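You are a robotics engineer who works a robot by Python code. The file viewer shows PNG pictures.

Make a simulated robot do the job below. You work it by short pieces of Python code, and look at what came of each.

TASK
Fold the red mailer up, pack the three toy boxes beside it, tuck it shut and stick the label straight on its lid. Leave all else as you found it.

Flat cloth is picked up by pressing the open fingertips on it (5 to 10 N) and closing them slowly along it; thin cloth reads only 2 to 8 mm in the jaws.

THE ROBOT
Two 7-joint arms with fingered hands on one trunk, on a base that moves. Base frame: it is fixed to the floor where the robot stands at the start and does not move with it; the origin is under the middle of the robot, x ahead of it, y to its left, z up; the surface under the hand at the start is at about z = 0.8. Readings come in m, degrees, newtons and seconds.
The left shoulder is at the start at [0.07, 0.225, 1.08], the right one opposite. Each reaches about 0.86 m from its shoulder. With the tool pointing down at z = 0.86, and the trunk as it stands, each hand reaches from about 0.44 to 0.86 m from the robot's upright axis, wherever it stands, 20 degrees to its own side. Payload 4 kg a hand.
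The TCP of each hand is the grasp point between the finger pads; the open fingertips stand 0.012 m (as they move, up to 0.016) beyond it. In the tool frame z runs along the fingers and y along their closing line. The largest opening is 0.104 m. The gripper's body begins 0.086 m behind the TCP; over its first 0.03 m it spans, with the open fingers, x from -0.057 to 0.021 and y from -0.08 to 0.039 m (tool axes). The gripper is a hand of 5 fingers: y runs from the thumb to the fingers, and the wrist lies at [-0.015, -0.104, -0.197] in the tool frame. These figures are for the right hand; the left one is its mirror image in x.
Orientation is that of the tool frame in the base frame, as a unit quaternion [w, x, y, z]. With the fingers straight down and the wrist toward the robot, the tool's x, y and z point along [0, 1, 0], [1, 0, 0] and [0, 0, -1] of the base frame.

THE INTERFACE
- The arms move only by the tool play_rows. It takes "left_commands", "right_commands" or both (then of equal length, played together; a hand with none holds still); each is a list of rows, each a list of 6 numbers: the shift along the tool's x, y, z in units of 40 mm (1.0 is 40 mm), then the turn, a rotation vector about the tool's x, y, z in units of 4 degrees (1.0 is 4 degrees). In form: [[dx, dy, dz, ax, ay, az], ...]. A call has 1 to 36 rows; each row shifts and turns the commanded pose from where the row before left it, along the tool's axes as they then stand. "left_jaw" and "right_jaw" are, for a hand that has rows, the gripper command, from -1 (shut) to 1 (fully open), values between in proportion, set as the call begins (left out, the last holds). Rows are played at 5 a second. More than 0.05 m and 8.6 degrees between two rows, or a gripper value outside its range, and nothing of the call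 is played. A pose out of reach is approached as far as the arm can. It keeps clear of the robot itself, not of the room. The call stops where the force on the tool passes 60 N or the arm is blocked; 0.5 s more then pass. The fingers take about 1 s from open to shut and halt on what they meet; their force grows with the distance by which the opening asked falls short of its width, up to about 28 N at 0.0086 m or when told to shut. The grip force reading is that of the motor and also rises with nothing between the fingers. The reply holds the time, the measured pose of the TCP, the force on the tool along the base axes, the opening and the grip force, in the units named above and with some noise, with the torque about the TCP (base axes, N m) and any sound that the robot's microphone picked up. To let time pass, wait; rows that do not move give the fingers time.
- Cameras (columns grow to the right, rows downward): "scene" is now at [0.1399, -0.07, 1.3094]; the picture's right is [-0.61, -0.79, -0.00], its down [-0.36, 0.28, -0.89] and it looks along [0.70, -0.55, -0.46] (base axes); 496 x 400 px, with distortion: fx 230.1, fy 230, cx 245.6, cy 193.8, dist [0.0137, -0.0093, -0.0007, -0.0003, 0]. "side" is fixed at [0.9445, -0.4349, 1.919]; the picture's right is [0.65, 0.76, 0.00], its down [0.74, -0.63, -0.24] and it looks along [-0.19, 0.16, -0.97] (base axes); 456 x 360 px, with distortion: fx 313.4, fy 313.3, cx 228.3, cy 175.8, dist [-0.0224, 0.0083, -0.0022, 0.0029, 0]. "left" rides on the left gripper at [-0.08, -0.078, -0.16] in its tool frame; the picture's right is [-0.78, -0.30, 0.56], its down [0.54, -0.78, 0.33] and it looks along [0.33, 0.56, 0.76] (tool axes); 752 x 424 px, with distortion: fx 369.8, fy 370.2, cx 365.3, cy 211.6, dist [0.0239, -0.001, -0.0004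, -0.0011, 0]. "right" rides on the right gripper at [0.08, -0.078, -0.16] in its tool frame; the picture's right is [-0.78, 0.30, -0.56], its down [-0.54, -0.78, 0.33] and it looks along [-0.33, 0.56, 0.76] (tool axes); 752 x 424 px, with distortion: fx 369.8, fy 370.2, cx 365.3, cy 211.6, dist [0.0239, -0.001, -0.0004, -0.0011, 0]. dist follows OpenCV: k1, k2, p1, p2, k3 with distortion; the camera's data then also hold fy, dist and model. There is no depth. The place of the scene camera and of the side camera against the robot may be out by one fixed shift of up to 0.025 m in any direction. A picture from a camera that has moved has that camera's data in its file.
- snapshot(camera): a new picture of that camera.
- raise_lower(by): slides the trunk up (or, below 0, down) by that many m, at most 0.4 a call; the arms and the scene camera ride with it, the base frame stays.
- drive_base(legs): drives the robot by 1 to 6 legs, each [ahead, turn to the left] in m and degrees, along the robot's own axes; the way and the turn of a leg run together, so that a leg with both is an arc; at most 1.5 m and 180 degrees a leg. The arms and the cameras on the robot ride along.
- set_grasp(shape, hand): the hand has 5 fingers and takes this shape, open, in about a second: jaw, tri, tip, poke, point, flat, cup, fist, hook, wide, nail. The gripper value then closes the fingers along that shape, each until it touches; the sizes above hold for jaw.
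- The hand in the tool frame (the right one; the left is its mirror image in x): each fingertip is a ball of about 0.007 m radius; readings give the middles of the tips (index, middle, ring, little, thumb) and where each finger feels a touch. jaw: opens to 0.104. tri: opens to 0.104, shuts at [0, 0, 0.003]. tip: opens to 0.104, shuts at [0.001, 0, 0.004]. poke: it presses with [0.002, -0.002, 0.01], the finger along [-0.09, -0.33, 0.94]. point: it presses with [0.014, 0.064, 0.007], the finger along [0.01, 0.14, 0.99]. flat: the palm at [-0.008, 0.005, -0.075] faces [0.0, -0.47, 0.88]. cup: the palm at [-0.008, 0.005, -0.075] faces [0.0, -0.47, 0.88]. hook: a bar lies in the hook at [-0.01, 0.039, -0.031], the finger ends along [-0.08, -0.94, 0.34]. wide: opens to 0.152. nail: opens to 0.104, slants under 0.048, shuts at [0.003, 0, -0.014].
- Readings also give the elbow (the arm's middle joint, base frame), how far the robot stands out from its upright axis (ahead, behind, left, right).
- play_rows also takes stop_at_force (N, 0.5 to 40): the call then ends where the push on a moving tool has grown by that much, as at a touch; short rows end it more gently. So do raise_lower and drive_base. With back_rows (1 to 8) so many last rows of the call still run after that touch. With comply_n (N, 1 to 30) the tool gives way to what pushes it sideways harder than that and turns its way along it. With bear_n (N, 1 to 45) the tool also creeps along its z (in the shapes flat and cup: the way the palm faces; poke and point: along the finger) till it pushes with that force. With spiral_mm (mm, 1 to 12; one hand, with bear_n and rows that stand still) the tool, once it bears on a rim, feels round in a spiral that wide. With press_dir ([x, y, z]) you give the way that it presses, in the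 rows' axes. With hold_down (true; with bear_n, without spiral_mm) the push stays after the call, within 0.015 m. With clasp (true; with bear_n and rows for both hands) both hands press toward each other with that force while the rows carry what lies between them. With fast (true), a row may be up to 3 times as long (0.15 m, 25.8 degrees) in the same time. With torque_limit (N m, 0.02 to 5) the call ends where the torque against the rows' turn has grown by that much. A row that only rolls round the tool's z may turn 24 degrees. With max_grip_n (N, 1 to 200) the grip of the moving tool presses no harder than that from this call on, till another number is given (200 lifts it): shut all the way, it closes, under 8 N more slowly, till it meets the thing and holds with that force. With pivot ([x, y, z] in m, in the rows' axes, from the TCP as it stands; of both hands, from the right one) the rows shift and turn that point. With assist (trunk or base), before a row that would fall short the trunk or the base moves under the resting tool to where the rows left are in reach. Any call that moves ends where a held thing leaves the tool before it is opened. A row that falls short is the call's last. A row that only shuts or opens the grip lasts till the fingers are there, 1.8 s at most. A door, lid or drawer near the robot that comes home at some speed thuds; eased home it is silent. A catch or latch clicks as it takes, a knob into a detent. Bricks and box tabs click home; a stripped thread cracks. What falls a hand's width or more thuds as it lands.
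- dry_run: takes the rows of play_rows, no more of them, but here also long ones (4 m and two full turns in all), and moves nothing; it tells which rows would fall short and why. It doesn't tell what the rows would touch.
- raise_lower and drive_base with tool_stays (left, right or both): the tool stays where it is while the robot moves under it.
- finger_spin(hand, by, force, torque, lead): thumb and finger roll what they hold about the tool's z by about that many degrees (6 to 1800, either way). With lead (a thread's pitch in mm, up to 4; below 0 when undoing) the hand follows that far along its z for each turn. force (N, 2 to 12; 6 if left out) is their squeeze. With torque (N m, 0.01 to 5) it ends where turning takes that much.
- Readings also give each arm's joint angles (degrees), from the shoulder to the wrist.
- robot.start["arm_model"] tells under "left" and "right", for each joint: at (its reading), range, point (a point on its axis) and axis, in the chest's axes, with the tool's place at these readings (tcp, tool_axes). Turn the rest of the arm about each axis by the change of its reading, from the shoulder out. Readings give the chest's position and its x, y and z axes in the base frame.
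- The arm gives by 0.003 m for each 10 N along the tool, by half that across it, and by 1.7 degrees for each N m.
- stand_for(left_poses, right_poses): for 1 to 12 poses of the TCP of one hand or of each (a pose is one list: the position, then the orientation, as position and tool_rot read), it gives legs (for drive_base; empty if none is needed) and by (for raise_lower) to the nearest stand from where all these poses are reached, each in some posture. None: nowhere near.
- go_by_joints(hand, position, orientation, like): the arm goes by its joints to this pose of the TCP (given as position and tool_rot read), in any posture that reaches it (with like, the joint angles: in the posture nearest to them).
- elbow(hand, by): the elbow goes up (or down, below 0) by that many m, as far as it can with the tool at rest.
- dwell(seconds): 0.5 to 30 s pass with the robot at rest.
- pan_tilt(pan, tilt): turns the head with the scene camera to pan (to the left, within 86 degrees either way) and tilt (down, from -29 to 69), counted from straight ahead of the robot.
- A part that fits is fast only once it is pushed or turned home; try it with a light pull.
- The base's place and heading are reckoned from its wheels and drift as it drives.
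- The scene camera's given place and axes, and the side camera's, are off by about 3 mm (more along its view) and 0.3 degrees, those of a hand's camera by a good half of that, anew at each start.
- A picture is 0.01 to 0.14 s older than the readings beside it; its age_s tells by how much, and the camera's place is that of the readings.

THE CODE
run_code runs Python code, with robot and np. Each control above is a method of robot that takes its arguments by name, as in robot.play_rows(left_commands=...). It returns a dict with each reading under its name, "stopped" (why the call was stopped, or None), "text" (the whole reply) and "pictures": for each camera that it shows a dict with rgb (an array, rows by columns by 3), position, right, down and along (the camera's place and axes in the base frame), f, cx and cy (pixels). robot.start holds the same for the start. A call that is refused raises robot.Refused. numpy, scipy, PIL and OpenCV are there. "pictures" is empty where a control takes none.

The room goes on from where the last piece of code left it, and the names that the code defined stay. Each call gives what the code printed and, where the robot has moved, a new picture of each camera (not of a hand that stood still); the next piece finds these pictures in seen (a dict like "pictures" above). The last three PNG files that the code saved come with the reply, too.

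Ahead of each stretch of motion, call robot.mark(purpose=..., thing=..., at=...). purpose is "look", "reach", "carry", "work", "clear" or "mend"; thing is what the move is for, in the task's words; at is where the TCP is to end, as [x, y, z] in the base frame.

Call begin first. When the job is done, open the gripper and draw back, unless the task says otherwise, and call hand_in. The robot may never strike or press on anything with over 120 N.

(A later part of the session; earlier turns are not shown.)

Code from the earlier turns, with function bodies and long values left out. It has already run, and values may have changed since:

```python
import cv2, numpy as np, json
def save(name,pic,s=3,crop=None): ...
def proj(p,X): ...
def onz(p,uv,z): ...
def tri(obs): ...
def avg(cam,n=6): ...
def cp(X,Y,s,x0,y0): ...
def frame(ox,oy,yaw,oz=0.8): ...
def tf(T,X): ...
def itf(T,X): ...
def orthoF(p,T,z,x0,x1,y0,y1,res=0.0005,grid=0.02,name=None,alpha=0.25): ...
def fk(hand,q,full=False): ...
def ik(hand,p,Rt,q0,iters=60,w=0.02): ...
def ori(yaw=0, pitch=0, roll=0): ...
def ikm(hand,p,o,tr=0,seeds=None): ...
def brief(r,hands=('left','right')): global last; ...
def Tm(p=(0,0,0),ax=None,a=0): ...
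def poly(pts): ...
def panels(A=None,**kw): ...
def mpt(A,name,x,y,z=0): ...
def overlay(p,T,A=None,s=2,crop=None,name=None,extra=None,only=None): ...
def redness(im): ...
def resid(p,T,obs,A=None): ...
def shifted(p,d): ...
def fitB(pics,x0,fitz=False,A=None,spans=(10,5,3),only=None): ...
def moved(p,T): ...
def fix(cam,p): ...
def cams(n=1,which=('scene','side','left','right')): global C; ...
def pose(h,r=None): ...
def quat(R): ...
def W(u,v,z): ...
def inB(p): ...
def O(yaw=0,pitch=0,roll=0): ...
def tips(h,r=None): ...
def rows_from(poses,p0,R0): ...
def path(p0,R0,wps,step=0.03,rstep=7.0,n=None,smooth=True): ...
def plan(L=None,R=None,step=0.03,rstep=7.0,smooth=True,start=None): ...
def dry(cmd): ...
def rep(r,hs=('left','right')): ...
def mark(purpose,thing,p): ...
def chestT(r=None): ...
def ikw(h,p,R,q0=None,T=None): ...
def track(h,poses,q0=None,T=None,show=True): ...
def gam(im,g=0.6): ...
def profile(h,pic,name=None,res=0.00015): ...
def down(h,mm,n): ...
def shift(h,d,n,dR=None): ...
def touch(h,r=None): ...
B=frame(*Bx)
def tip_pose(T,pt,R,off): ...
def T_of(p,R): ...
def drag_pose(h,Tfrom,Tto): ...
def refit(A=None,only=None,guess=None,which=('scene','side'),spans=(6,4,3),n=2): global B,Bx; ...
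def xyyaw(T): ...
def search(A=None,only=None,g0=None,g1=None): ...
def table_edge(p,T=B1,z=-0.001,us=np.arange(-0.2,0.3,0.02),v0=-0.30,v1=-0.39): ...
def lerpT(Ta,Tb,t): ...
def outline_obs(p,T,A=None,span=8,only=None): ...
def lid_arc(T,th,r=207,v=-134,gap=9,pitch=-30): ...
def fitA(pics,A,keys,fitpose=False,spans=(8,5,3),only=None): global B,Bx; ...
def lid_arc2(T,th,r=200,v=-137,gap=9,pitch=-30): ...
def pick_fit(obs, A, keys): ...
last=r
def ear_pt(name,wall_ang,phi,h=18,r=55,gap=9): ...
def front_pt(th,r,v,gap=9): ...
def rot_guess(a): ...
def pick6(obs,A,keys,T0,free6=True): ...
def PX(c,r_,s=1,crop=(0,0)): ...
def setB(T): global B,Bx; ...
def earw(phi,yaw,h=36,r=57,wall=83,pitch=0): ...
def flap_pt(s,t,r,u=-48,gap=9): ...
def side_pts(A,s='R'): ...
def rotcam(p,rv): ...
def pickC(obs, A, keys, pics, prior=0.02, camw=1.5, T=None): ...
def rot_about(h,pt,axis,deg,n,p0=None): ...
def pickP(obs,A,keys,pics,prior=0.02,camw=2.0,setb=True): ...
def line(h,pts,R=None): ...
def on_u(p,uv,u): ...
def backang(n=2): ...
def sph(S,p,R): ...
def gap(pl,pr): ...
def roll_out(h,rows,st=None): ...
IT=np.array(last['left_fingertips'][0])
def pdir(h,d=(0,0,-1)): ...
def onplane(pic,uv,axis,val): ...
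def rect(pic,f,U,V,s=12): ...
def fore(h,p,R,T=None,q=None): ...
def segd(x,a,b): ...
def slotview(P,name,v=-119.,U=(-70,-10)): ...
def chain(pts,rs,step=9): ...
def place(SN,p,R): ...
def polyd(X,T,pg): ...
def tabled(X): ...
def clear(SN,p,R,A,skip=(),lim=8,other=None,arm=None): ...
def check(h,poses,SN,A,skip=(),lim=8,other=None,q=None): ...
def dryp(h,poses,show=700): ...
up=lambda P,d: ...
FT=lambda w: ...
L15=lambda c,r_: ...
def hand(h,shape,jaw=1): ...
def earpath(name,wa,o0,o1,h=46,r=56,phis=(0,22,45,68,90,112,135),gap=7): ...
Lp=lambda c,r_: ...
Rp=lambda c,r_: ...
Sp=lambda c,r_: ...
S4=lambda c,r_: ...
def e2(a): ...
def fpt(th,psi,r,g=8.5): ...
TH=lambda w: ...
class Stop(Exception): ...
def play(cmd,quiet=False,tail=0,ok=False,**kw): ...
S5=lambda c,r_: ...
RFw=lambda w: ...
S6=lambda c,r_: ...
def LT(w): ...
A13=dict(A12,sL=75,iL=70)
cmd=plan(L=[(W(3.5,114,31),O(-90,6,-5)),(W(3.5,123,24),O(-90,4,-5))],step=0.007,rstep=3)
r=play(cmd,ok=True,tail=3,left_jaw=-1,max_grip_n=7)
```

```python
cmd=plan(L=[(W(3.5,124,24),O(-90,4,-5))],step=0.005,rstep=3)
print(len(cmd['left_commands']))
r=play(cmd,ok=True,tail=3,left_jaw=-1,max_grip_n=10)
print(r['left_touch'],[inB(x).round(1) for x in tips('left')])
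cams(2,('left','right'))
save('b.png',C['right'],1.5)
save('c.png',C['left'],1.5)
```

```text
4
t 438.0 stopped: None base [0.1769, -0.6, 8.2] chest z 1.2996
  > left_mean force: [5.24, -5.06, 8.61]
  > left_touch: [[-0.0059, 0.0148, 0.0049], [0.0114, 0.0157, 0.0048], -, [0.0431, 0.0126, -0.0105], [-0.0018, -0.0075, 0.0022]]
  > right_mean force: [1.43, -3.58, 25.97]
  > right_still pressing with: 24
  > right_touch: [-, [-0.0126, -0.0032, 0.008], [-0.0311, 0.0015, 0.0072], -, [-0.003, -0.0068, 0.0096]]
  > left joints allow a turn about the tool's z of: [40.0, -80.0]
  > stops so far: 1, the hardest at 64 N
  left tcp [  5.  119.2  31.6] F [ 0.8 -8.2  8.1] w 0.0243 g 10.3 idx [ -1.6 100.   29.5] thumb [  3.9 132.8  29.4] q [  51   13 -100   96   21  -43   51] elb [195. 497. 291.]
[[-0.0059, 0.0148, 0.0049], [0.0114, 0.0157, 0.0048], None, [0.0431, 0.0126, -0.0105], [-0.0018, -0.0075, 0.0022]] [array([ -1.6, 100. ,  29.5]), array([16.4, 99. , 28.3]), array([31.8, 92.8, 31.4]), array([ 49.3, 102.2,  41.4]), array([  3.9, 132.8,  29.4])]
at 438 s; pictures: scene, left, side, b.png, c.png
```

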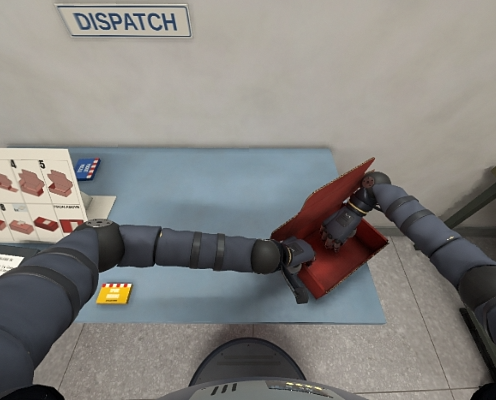

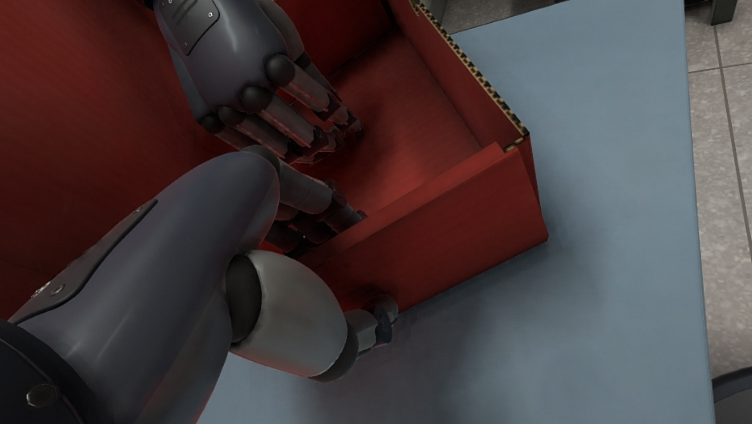

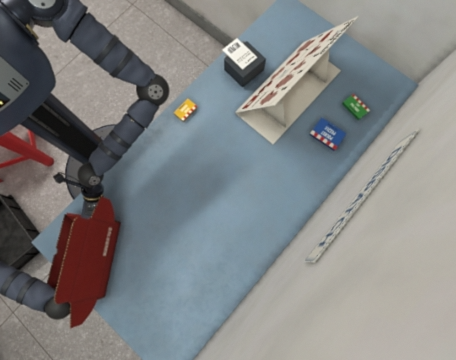

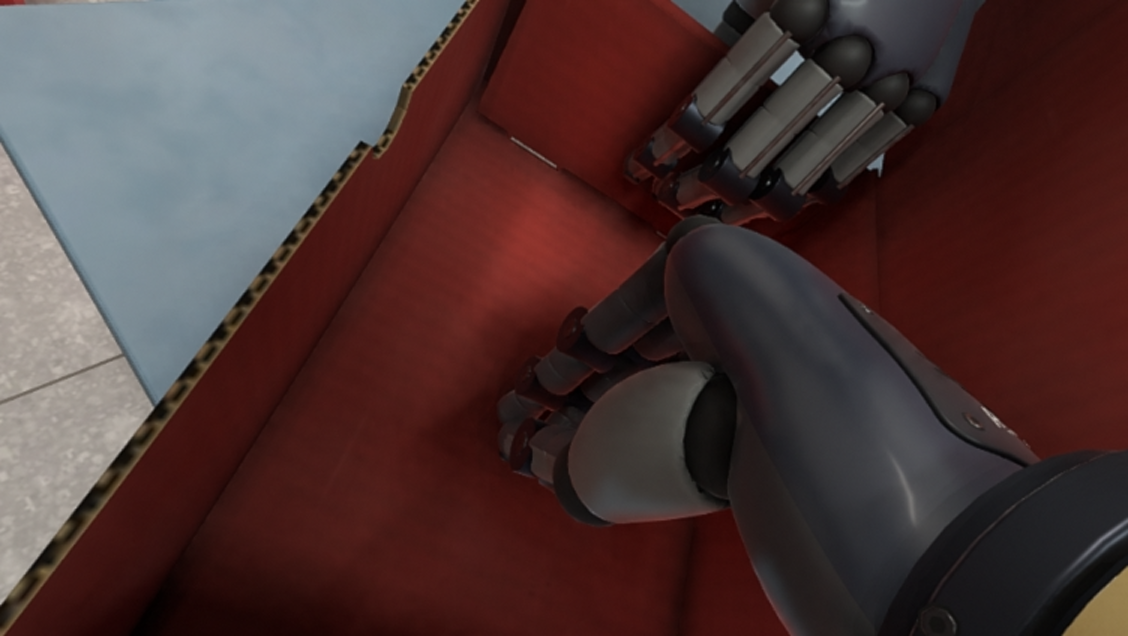

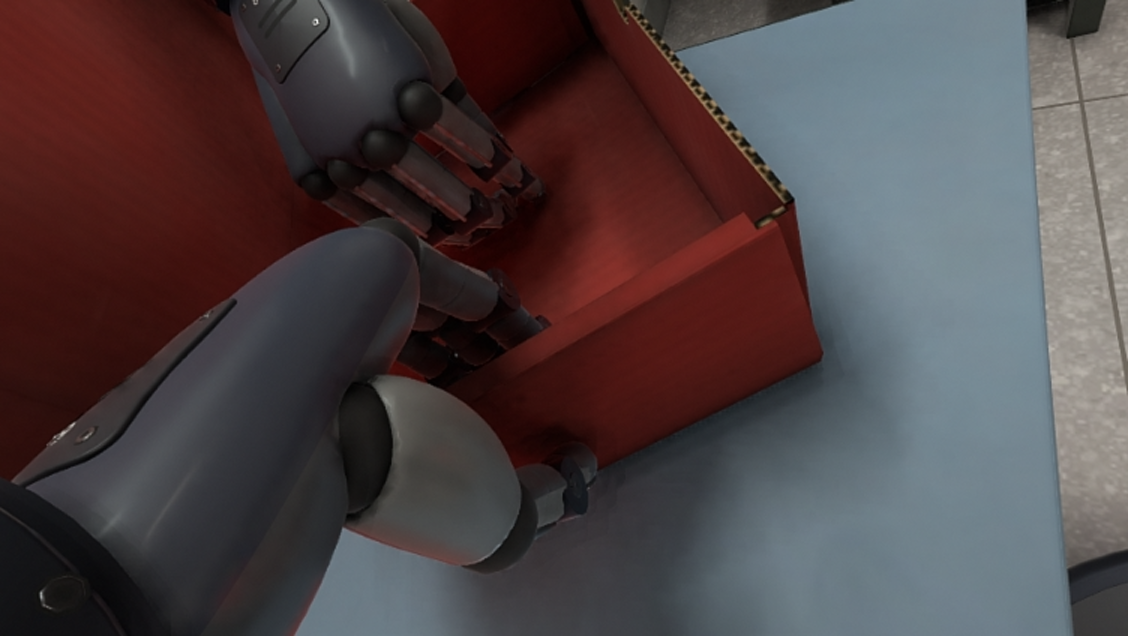

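```python
cams(5,('left','right'))
A14=dict(A13); A14.update(oL=90,sL=90,iL=78)
im=dict(C['right']); im['rgb']=gam(C['right']['rgb'],0.6)
save('a.png',im,4,(280,0,600,200))
overlay(im,B,A14,4,(280,0,600,200),'b.png',only=['front','oL','sL','iL','efL'])
im=dict(C['left']); im['rgb']=gam(C['left']['rgb'],0.6)
save('c.png',im,4,(300,90,600,330))
r=robot.dwell(seconds=0.5) if False else None
print(last['text'])
```

```text
clock: 438.0
left_position: [0.5686, -0.6829, 0.8326]
left_tool_rot: [0.056, 0.932, 0.357, -0.026]
left_wrist_force: [6.1, -5.6, 8.1]
left_mean force: [5.24, -5.06, 8.61]
left_wrist_torque: [-0.07, -0.1, -0.06]
left_gripper_width: 0.0243
left_grip_force: 10.3
left_shape: jaw
left_fingertips: [[-0.0062, 0.0189, 0.0043], [0.0118, 0.0198, 0.004], [0.0269, 0.0263, 0.0001], [0.0434, 0.0178, -0.0122], [-0.0009, -0.0138, 0.0011]]
left_touch: [[-0.0059, 0.0148, 0.0049], [0.0114, 0.0157, 0.0048], -, [0.0431, 0.0126, -0.0105], [-0.0018, -0.0075, 0.0022]]
left_joint angles: [51.0, 13.1, -99.7, 96.3, 21.2, -43.3, 50.8]
left_elbow: [0.457, -0.2753, 1.0917]
right_position: [0.6576, -0.7975, 0.8153]
right_tool_rot: [-0.056, -0.347, 0.936, -0.027]
right_wrist_force: [1.7, -3.2, 24.3]
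right_mean force: [1.43, -3.58, 25.97]
right_still pressing with: 24
right_wrist_torque: [-0.09, -0.19, 0.02]
right_gripper_width: 0.0003
right_grip_force: 9.8
right_shape: jaw
right_fingertips: [[0.0064, 0.003, 0.0041], [-0.011, 0.0, 0.0019], [-0.0274, 0.0032, -0.0002], [-0.0416, 0.0059, -0.0124], [0.0012, -0.0057, 0.0026]]
right_touch: [-, [-0.0126, -0.0032, 0.008], [-0.0311, 0.0015, 0.0072], -, [-0.003, -0.0068, 0.0096]]
right_joint angles: [33.8, 34.4, -41.3, 66.5, 80.0, -96.8, -104.7]
right_elbow: [0.4756, -0.9626, 1.0761]
left joints allow a turn about the tool's z of: [40.0, -80.0]
trunk travel left (down, up): [-0.795, 0.145]
robot x, y, heading: [0.1769, -0.6, 8.2]
stands out: [0.585, 0.27, 0.341, 0.478]
chest position: [0.1784, -0.6006, 1.2996]
chest axes: [[0.9894, 0.145, 0.0021], [-0.145, 0.9894, -0.0001], [-0.0021, -0.0002, 1.0]]
head pan, tilt: [0.0, 52.1]
stops so far: 1, the hardest at 64 N
at 438 s; pictures: a.png, b.png, c.png
```

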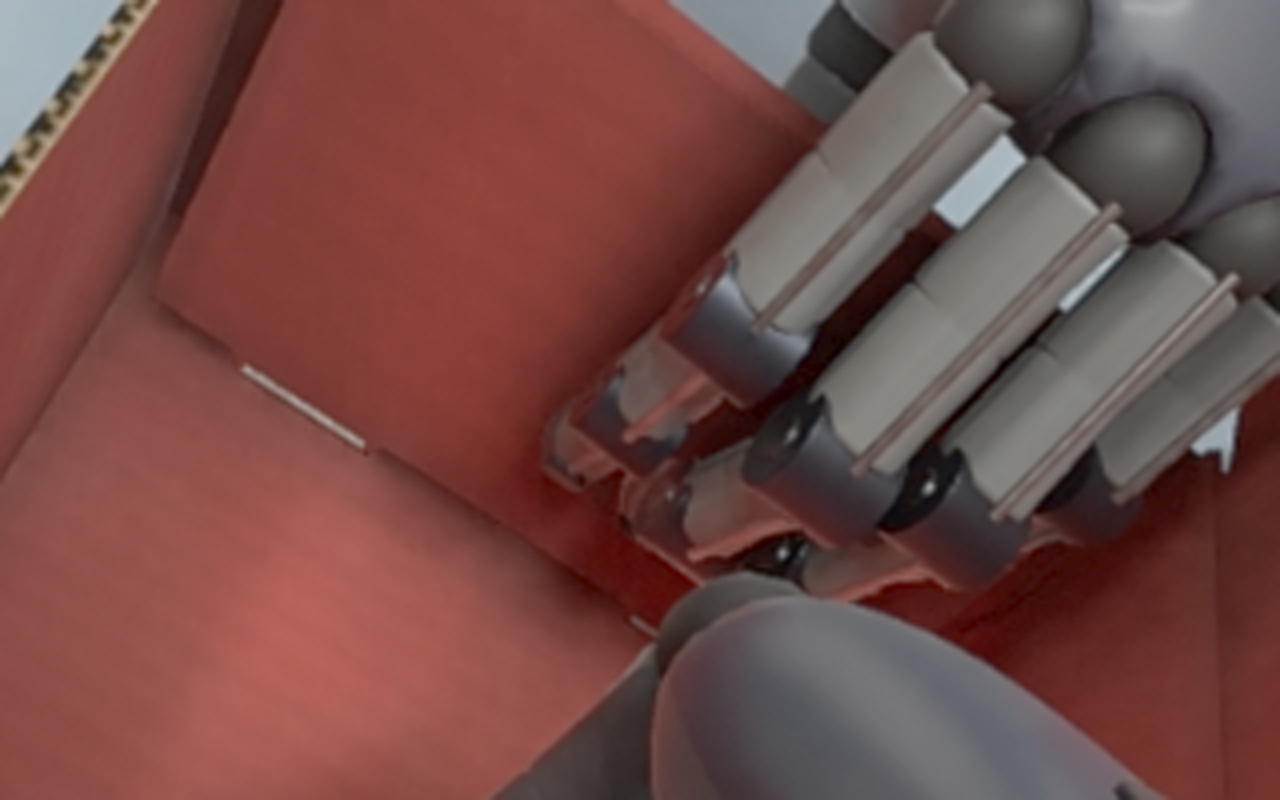

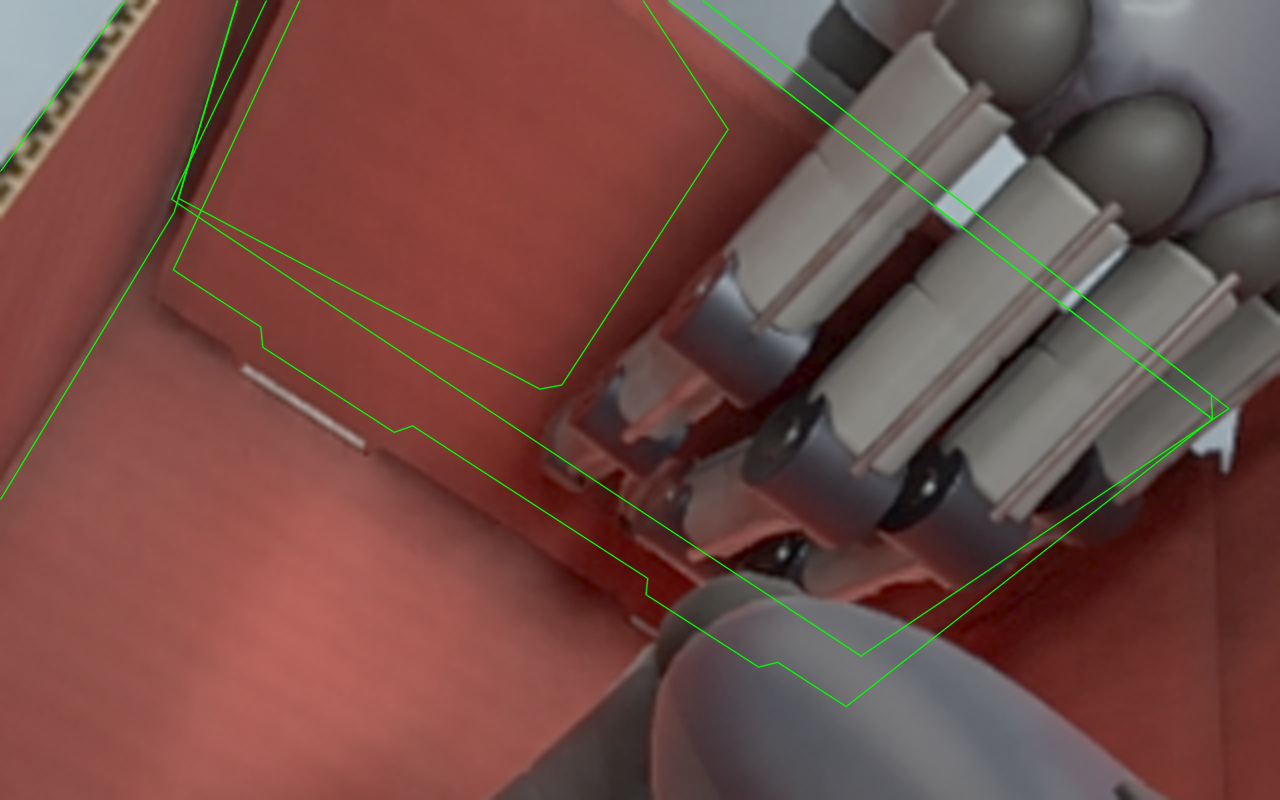

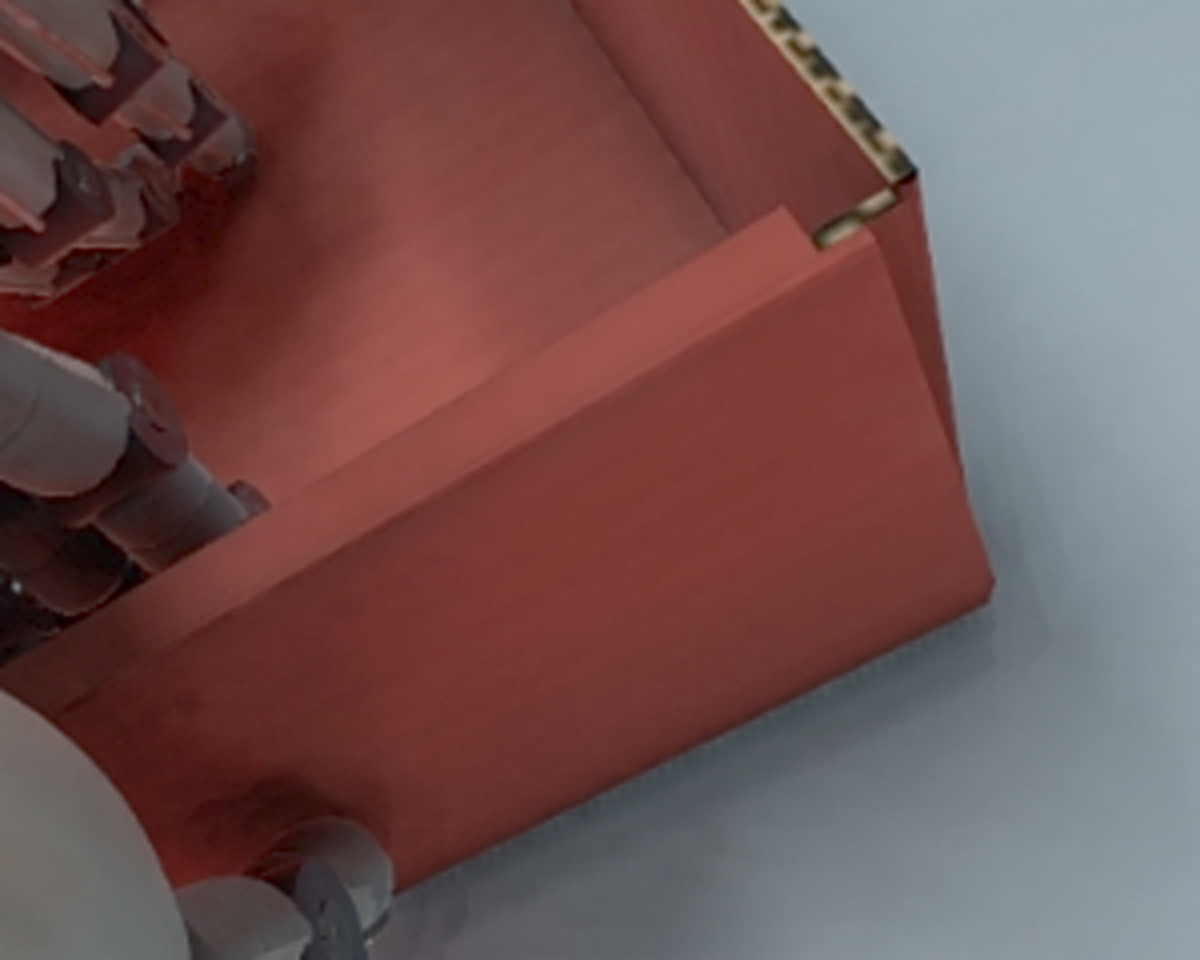

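```python
def rel(h,d,n=2):
    p,R=pose(h); t=R.T@(B[:3,:3]@np.array(d,float)/1000)/0.04/n
    return {h+'_commands':[[*map(float,t),0,0,0] for _ in range(n)]}
r=play(rel('left',(0,-1,10),3),ok=True,tail=4)
print(r['left_touch'],[inB(x).round(1) for x in tips('left')])
cams(3,('left','right'))
im=dict(C['right']); im['rgb']=gam(C['right']['rgb'],0.6)
save('a.png',im,4,(280,0,600,200))
im=dict(C['left']); im['rgb']=gam(C['left']['rgb'],0.6)
save('c.png',im,4,(300,90,600,330))
```

```text
t 439.5 stopped: None base [0.1768, -0.6, 8.3] chest z 1.2997
  > left_mean force: [2.09, -2.66, 0.07]
  > left_touch: [[-0.0042, 0.0129, 0.0048], [0.0105, 0.0133, 0.0037], -, -, [0.0006, -0.0089, 0.0022]]
  > right_mean force: [0.19, 0.25, 22.99]
  > right_still pressing with: 24
  > right_touch: [-, [-0.0121, -0.0035, 0.0064], [-0.0312, 0.0, 0.0064], -, -]
  > left joints allow a turn about the tool's z of: [30.0, -80.0]
  > stops so far: 1, the hardest at 64 N
  left tcp [  5.4 122.   34. ] F [-0.2 -2.4 -0.1] w 0.0236 g 9.1 idx [  0.3 104.   32. ] thumb [  5.3 135.4  32.3] q [  52   13 -100   97   23  -44   50] elb [195. 496. 296.]
[[-0.0042, 0.0129, 0.0048], [0.0105, 0.0133, 0.0037], None, None, [0.0006, -0.0089, 0.0022]] [array([  0.3, 104. ,  32. ]), array([ 15.5, 102.7,  30.9]), array([32.2, 95.6, 33.4]), array([ 49.5, 105.5,  44.1]), array([  5.3, 135.4,  32.3])]
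at 440 s; pictures: scene, side, a.png, c.png
```

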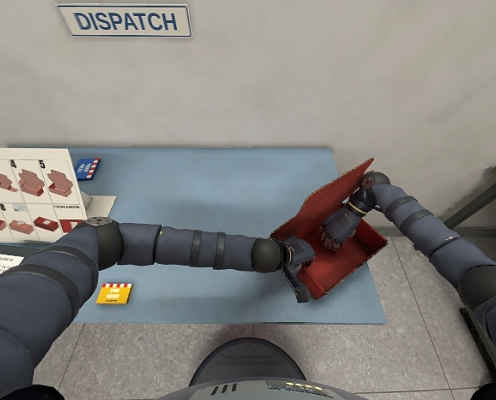

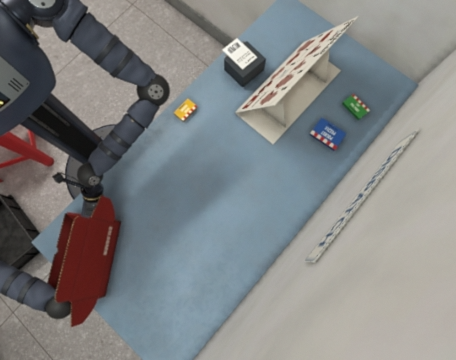

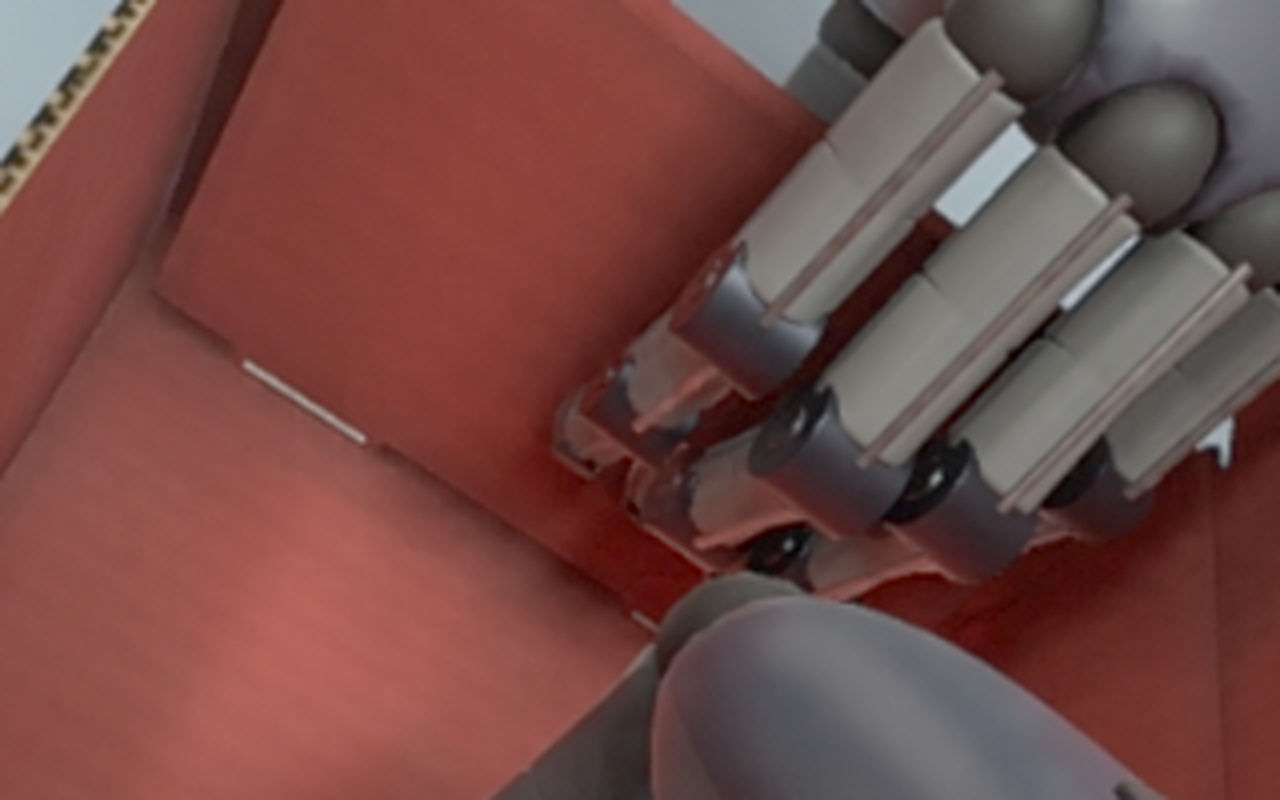

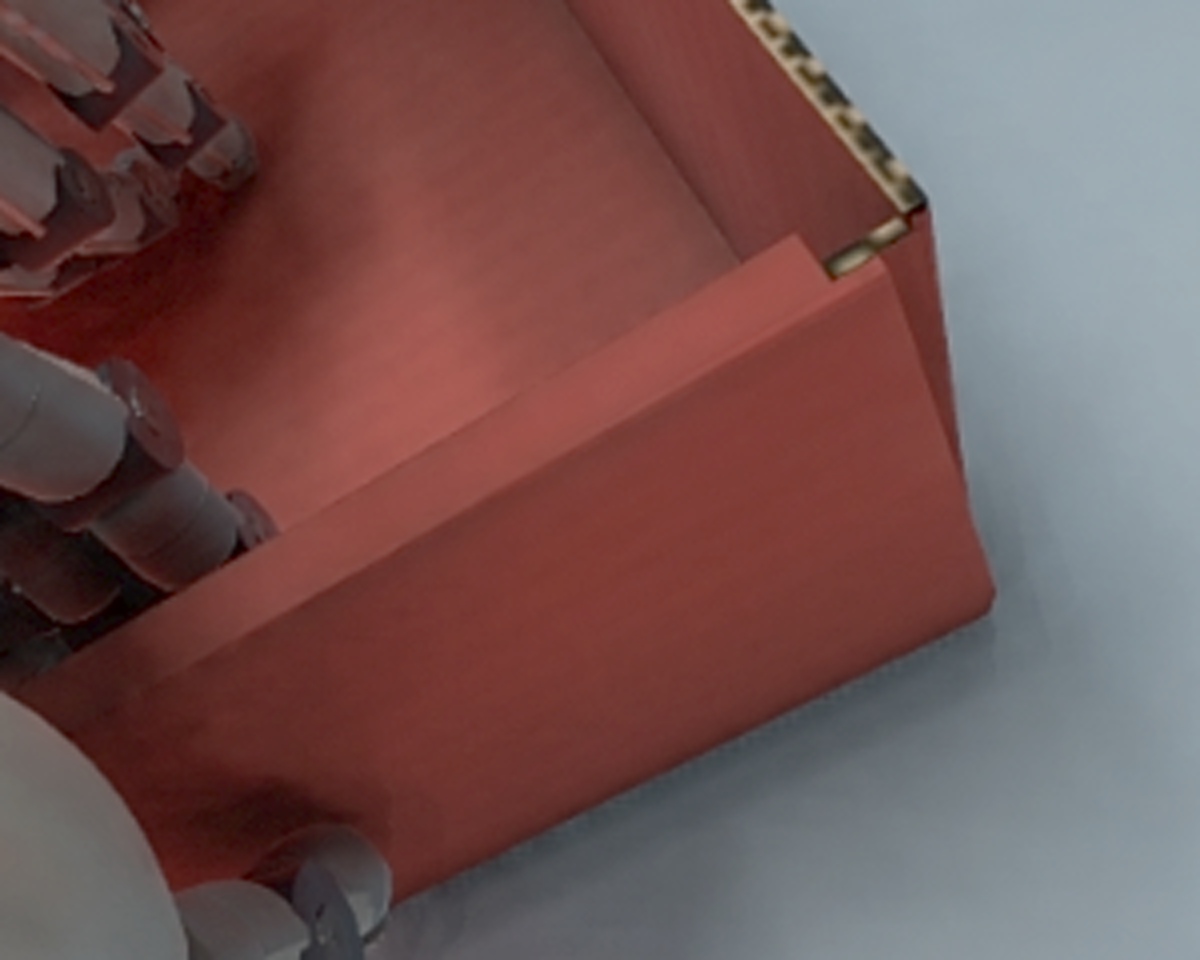

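```python
Lc=lambda c,r:PX(c,r,4,(300,90)); Rc=lambda c,r:PX(c,r,4,(280,0))
obs=[('left','oL',-80.5,0,Lc(995,598)),('left','oL',-80.5,80,Lc(882,258)),('left','sL',-76.5,6,Lc(795,237)),('left','front',-77.5,123,Lc(925,205)),
('right','iL',-74,76,Rc(156,292)),('right','iL',-55,79,Rc(243,366)),('right','iL',-28,79,Rc(364,444))]
A15,P=pickP(obs,A14,['oL','sL','iL','front'],C,setb=False)
print(side_pts(A15,'L'))
for k,uv in (('corner',Rc(156,292)),('tab0',Rc(243,366)),('tab1',Rc(364,444)),('tab2',Rc(632,615))):
    print(k,[inB(onz(C['right'],uv,B[2,3]+z/1000)).round(1) for z in (2,5,8)])
for k,uv,z in (('obot',Lc(995,598),0),('otop',Lc(882,258),81),('sp',Lc(795,237),85),('sp0',Lc(833,282),83),('ftop',Lc(925,205),78)):
    print(k,inB(onz(C['left'],uv,B[2,3]+z/1000)).round(1))
save('b.png',C['right'],1.5)
```

```text
{'oL': 88.9, 'sL': 87.1, 'iL': 81.3, 'front': 84.2} shift [3.6 4.8 1.9] B1 [ -69. -222.] cam [-0.22 -0.02 -0.1   1.05  0.31 -0.15] res [-0.1 -0.3 -1.  -0.2  1.1  0.1  0.1  0.2 -0.9 -0.4 -0.2 -0.3  2.3  0.5]
{'top': array([127.,  81.]), 'spine': array([121.1,  81.4]), 'tip': array([104.3,   7.3])}
corner [array([-75.2, 105.8,   2. ]), array([-75.1, 102.4,   5. ]), array([-74.9,  99. ,   8. ])]
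tab0 [array([-56.7, 102.1,   2. ]), array([-56.8,  98.7,   5. ]), array([-57. ,  95.4,   8. ])]
tab1 [array([-31.8, 102. ,   2. ]), array([-32.4,  98.7,   5. ]), array([-33. ,  95.3,   8. ])]
tab2 [array([ 27.6, 102.1,   2. ]), array([26.1, 98.8,  5. ]), array([24.5, 95.4,  8. ])]
obot [-80.4 128.1   0. ]
otop [-80.8 130.   81. ]
sp [-75.7 126.3  85. ]
sp0 [-76.3 131.   83. ]
ftop [-86.8 125.3  78. ]
at 440 s; pictures: b.png
```

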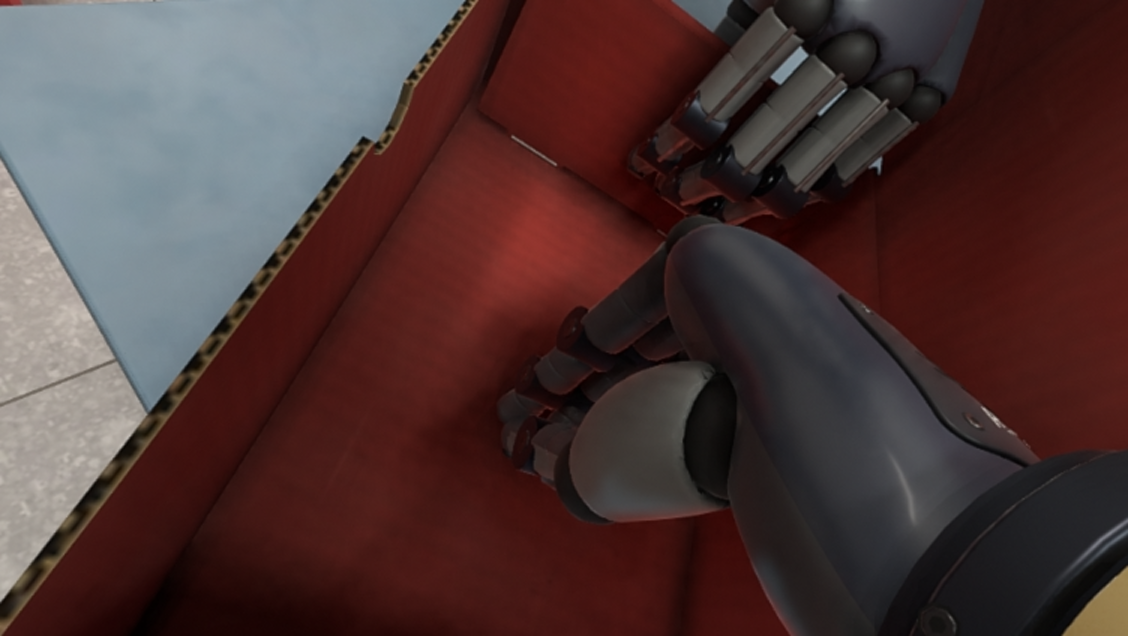

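```python
r=play(rel('left',(0,2,2),3),ok=True,tail=5,left_jaw=-1,max_grip_n=22)
print(r['left_touch'],[inB(x).round(1) for x in tips('left')])
cams(3,('left','right'))
im=dict(C['right']); im['rgb']=gam(C['right']['rgb'],0.6)
save('a.png',im,4,(280,0,600,200))
im=dict(C['left']); im['rgb']=gam(C['left']['rgb'],0.6)
save('c.png',im,4,(300,90,600,330))
```

```text
t 441.3 stopped: None base [0.1768, -0.6, 8.3] chest z 1.2982
  > left_mean force: [-2.28, 1.18, -3.78]
  > left_touch: [[-0.0071, 0.0052, 0.0032], [0.0113, 0.0047, 0.0021], -, -, [-0.0016, -0.0034, 0.0019]]
  > right_mean force: [1.34, -0.73, 23.08]
  > right_still pressing with: 24
  > right_touch: [-, [-0.0111, -0.003, 0.0059], [-0.0308, -0.0001, 0.0061], -, -]
  > left joints allow a turn about the tool's z of: [30.0, -80.0]
  > stops so far: 1, the hardest at 64 N
  left tcp [  6.  124.8  34.3] F [-1.6  3.2 -3.2] w 0.0103 g 21.7 idx [ -1.2 114.5  32.9] thumb [  4.6 133.9  33.1] q [  52   14 -100   98   23  -45   50] elb [197. 498. 297.]
[[-0.0071, 0.0052, 0.0032], [0.0113, 0.0047, 0.0021], None, None, [-0.0016, -0.0034, 0.0019]] [array([ -1.2, 114.5,  32.9]), array([ 17. , 114.3,  30.7]), array([ 33. , 109.6,  31.8]), array([ 48.4, 110.9,  44.2]), array([  4.6, 133.9,  33.1])]
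at 441 s; pictures: scene, left, side, a.png, c.png
```

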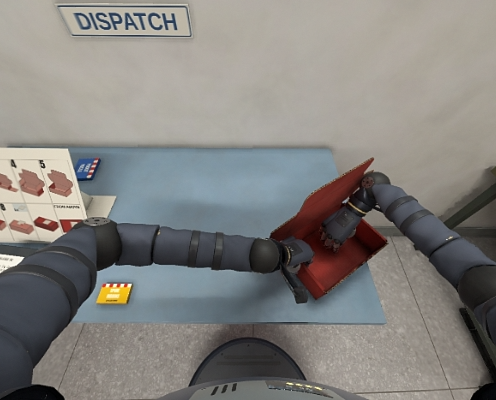

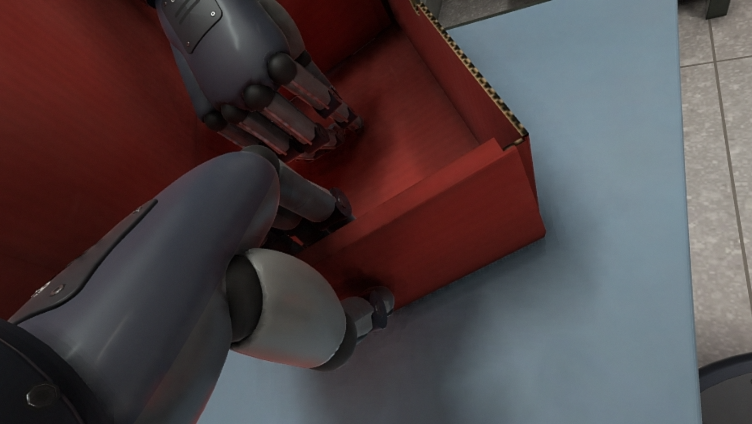

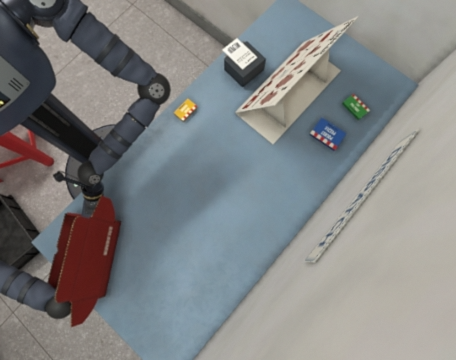

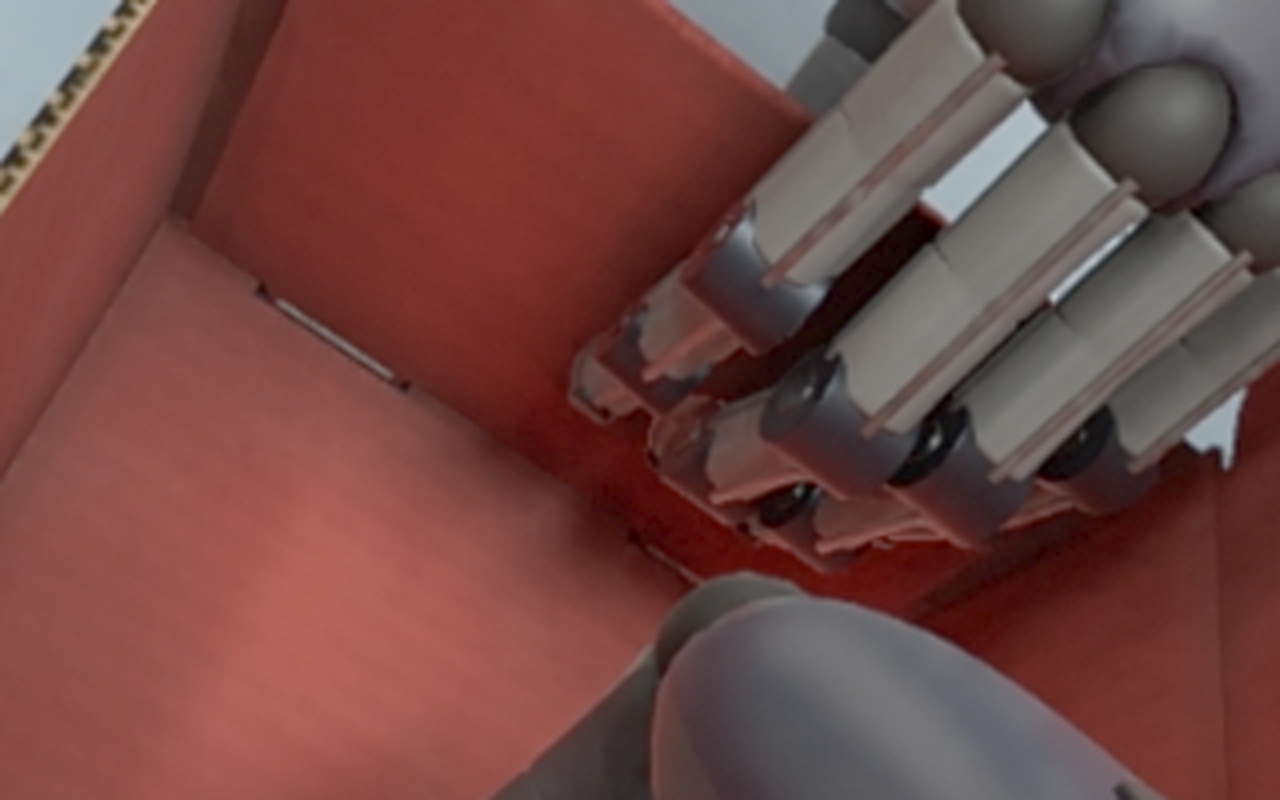

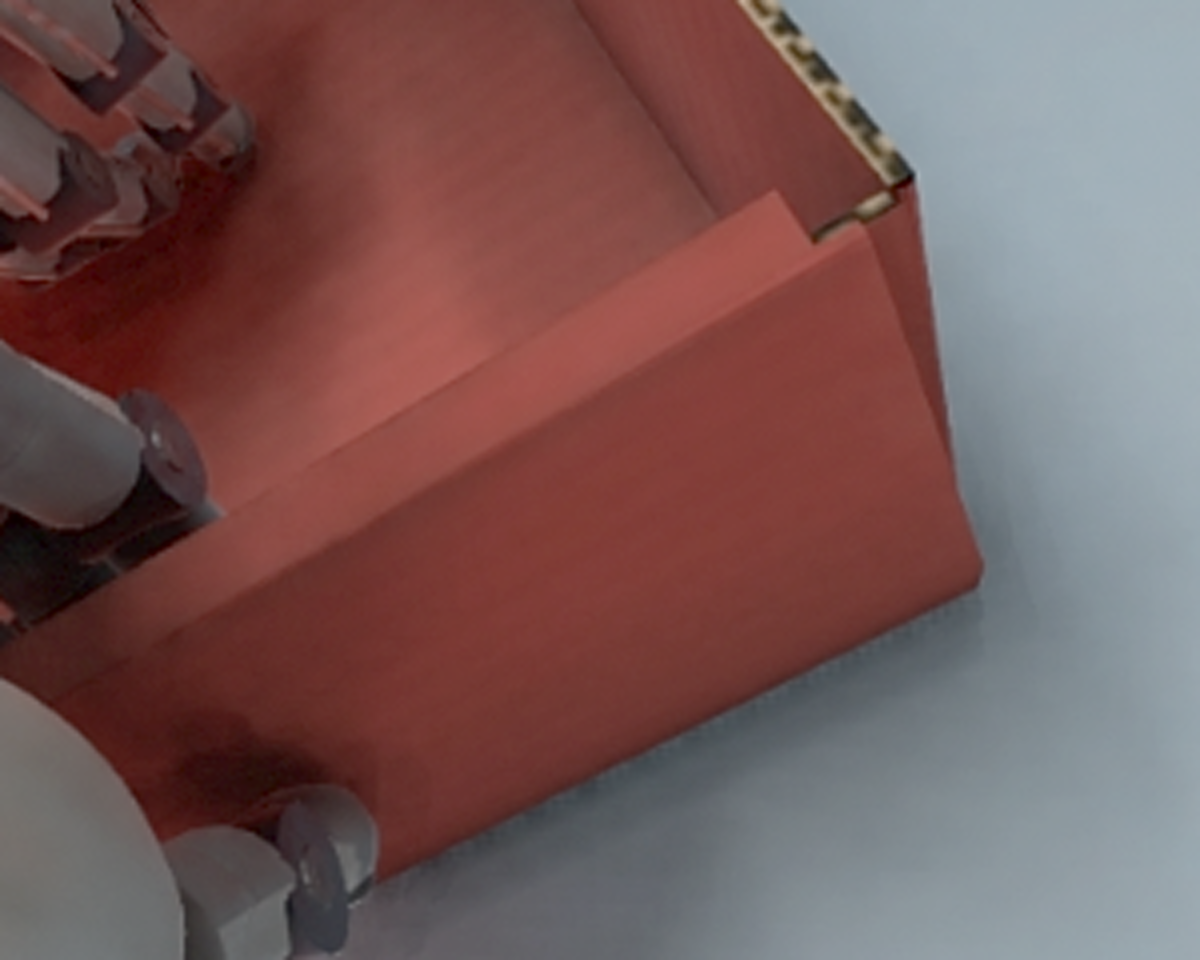

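```python
for k,uv,z in (('obot',Lc(983,578),0),('otop',Lc(862,222),81),('sp',Lc(778,192),86),('sp0',Lc(815,243),83),('ftop',Lc(912,178),78)):
    print(k,inB(onz(C['left'],uv,B[2,3]+z/1000)).round(1))
# spine inner edge from both hand cameras
from scipy.optimize import least_squares
def linefit(obs,u=(-70,70)):
    def f(x):
        out=[]
        for c,uv in obs:
            a,b=proj(C[c],np.array([W(u[0],x[0],x[1]),W(u[1],x[0],x[1])])); d=(b-a)/np.linalg.norm(b-a); out.append((uv-a)@np.array([-d[1],d[0]]))
        return out
    s=least_squares(f,[120,84]); return s.x.round(1),s.fun.round(1)
print(linefit([('left',Lc(778,192)),('left',Lc(400,412)),('right',Rc(660,3)),('right',Rc(800,118))]))
ITR=IT*np.array([-1,1,1])
A16=dict(A15); A16.update(oL=90,sL=75,iL=105,front=83,back=83.5,lid=18)
pP,RP=tip_pose(B,(-67,120.5,96),ori(96,12),ITR)
print(inB(pP))
Lo=place(hand('left','jaw',-0.85),*pose('left'))
pmid=(W(-45,15,112),O(94,10,2))
ps=path(*pose('right'),[(W(-20,-20,60),O(90,3,6)),pmid],0.025,7)
q=check('right',ps,hand('right','jaw',-1),A16,skip=('base',),other=Lo)
print('nail open',clear(hand('right','nail',1),*pmid,A16,(),12,Lo))
ps=path(*pmid,[(pP+[0,0,0.012],RP),(pP,RP),(pP-[0,0,0.008],RP)],0.02,7)
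q=check('right',ps,hand('right','nail',-0.25),A16,other=Lo,q=q,lim=12)
```

```text
obot [-78.8 130.3   0. ]
otop [-79.6 130.8  81. ]
sp [-74.9 127.   86. ]
sp0 [-75.2 131.6  83. ]
ftop [-85.7 127.2  78. ]
(array([122.1,  80.5]), array([-1. ,  1. , -0.7,  0.7]))
[-63.1  97.1  77.4]
0 [-12 -24  36] [  41   42  -57   71   95  -90 -103]  lid/wrist:-7 tuck/wrist:-4 dR/wrist:-9
1 [-19 -21  58] [  46   47  -64   75  102  -88 -102]  lid/wrist:4 tuck/wrist:1 dR/wrist:6
2 [-27 -13  77] [  47   50  -67   79  107  -88 -103]  tuck/wrist:6
3 [-36  -1  95] [  48   53  -67   84  111  -87 -103]  
4 [-45  15 112] [  47   56  -66   89  113  -87 -103]  
nail open 
0 [-51  44 111] [  44   56  -66   95  113  -84 -100]  
1 [-56  67 108] [ 42  57 -65  99 111 -82 -98]  
2 [-60  84 103] [ 40  56 -65 101 110 -80 -97]  
3 [-62  94  96] [ 38  56 -64 102 109 -79 -97]  other/lit:9
4 [-63  97  88] [ 37  55 -64 101 109 -79 -98]  other/lit:8
5 [-63  97  69] [  35   54  -64   98  107  -79 -100]  efL/idx:3 oL/idx:1 sL/idx:-3 iL/idx:-3 other/lit:6
at 441 s; pictures: none, as the robot has not moved
```

```python
pP,RP=tip_pose(B,(-67.5,122.5,101),ori(96,12),ITR)
mark('reach','top of the left wall of the red mailer',pP)
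cmd=plan(R=[(W(-20,-20,66),O(90,3,6)),(W(-45,15,120),O(94,10,2))],step=0.025)
n=len(cmd['right_commands']); cmd.update(rel('left',(0,0,-4),n))
r=play(cmd,max_grip_n=8)
r=robot.set_grasp(shape='nail',hand='right'); rep(r)
cmd=plan(R=[(pP+[0,0,0.008]-B[:3,1]*0.012,RP),(pP,RP)],step=0.022)
r=play(cmd,tail=1,right_jaw=-0.25,max_grip_n=200)
rep(r,('left',))
cams(3)
save('a.png',C['scene'],4,(250,190,400,320))
im=dict(C['left']); im['rgb']=gam(C['left']['rgb'],0.6)
save('c.png',im,4,(300,90,600,330))
im=dict(C['right']); im['rgb']=gam(C['right']['rgb'],0.6)
save('b.png',im,2,(200,60,700,400))
```

```text
t 442.8 stopped: None base [0.1768, -0.6, 8.2] chest z 1.301
  > left_touch: [[-0.0056, 0.0055, 0.0028], [0.0104, 0.0053, 0.0023], -, -, [-0.0002, -0.0032, 0.0026]]
  > left joints allow a turn about the tool's z of: [30.0, -80.0]
  > right joints allow a turn about the tool's z of: [180.0, -100.0]
  > stops so far: 1, the hardest at 64 N
  right tcp [-48.3  14.5 110.8] F [ 0.5 -1.   0.2] w 0.0003 g 8.3 idx [-54.9  19.5 107.2] thumb [-48.4  10.2 108.3] q [  28   46  -36   89   98 -102  -98] elb [-317.  -45.  298.]
  left tcp [  4.8 124.2  33.3] F [ 0.6 -0.   5. ] w 0.0102 g 7.6 idx [ -2.9 114.3  30. ] thumb [  4.6 133.8  30.5] q [  52   14 -100   98   22  -44   50] elb [198. 498. 293.]
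t 443.7 stopped: None base [0.1768, -0.6, 8.2] chest z 1.301
  > left_touch: [[-0.0056, 0.0046, 0.0032], [0.0101, 0.0044, 0.0017], -, -, [-0.0007, -0.0036, 0.0015]]
  > stops so far: 1, the hardest at 64 N
  left tcp [  5.  124.3  33.1] F [-0.3  1.1  3.7] w 0.0101 g 8.3 idx [ -1.6 114.2  32.2] thumb [  4.8 133.9  30.3] q [  52   14 -100   98   22  -44   50] elb [198. 498. 293.]
  right tcp [-48.3  14.5 111.1] F [-0.4 -0.9 -0.2] w 0.0957 g 0.2 idx [-53.1  67.1 117. ] thumb [-44.8 -38.9  98.1] q [  28   46  -36   89   98 -103  -98] elb [-317.  -45.  298.]
t 445.8 stopped: None base [0.1768, -0.6, 8.2] chest z 1.301
  > left_touch: [[-0.0077, 0.0049, 0.0031], [0.0106, 0.0046, 0.0022], -, -, [-0.0011, -0.0044, 0.0018]]
  > right joints allow a turn about the tool's z of: [200.0, -120.0]
  > stops so far: 1, the hardest at 64 N
  right tcp [-65.7  99.6  80.8] F [ 0.3 -0.1  0.7] w 0.0365 g 0.0 idx [-69.5 120.9  99.9] thumb [-64.8  71.4  90.9] q [ 18  45 -37 100  95 -94 -96] elb [-342.  -24.  276.]
t 445.8 stopped: None base [0.1768, -0.6, 8.2] chest z 1.301
  > left_touch: [[-0.0077, 0.0049, 0.0031], [0.0106, 0.0046, 0.0022], -, -, [-0.0011, -0.0044, 0.0018]]
  > right joints allow a turn about the tool's z of: [200.0, -120.0]
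  > stops so far: 1, the hardest at 64 N
  left tcp [  5.1 124.3  33. ] F [-0.3  0.3  4.1] w 0.0101 g 7.7 idx [ -1.8 113.6  30.9] thumb [  3.7 134.   29.7] q [  52   14 -100   97   22  -44   50] elb [198. 498. 293.]
at 446 s; pictures: scene, right, side, a.png, c.png, b.png
```

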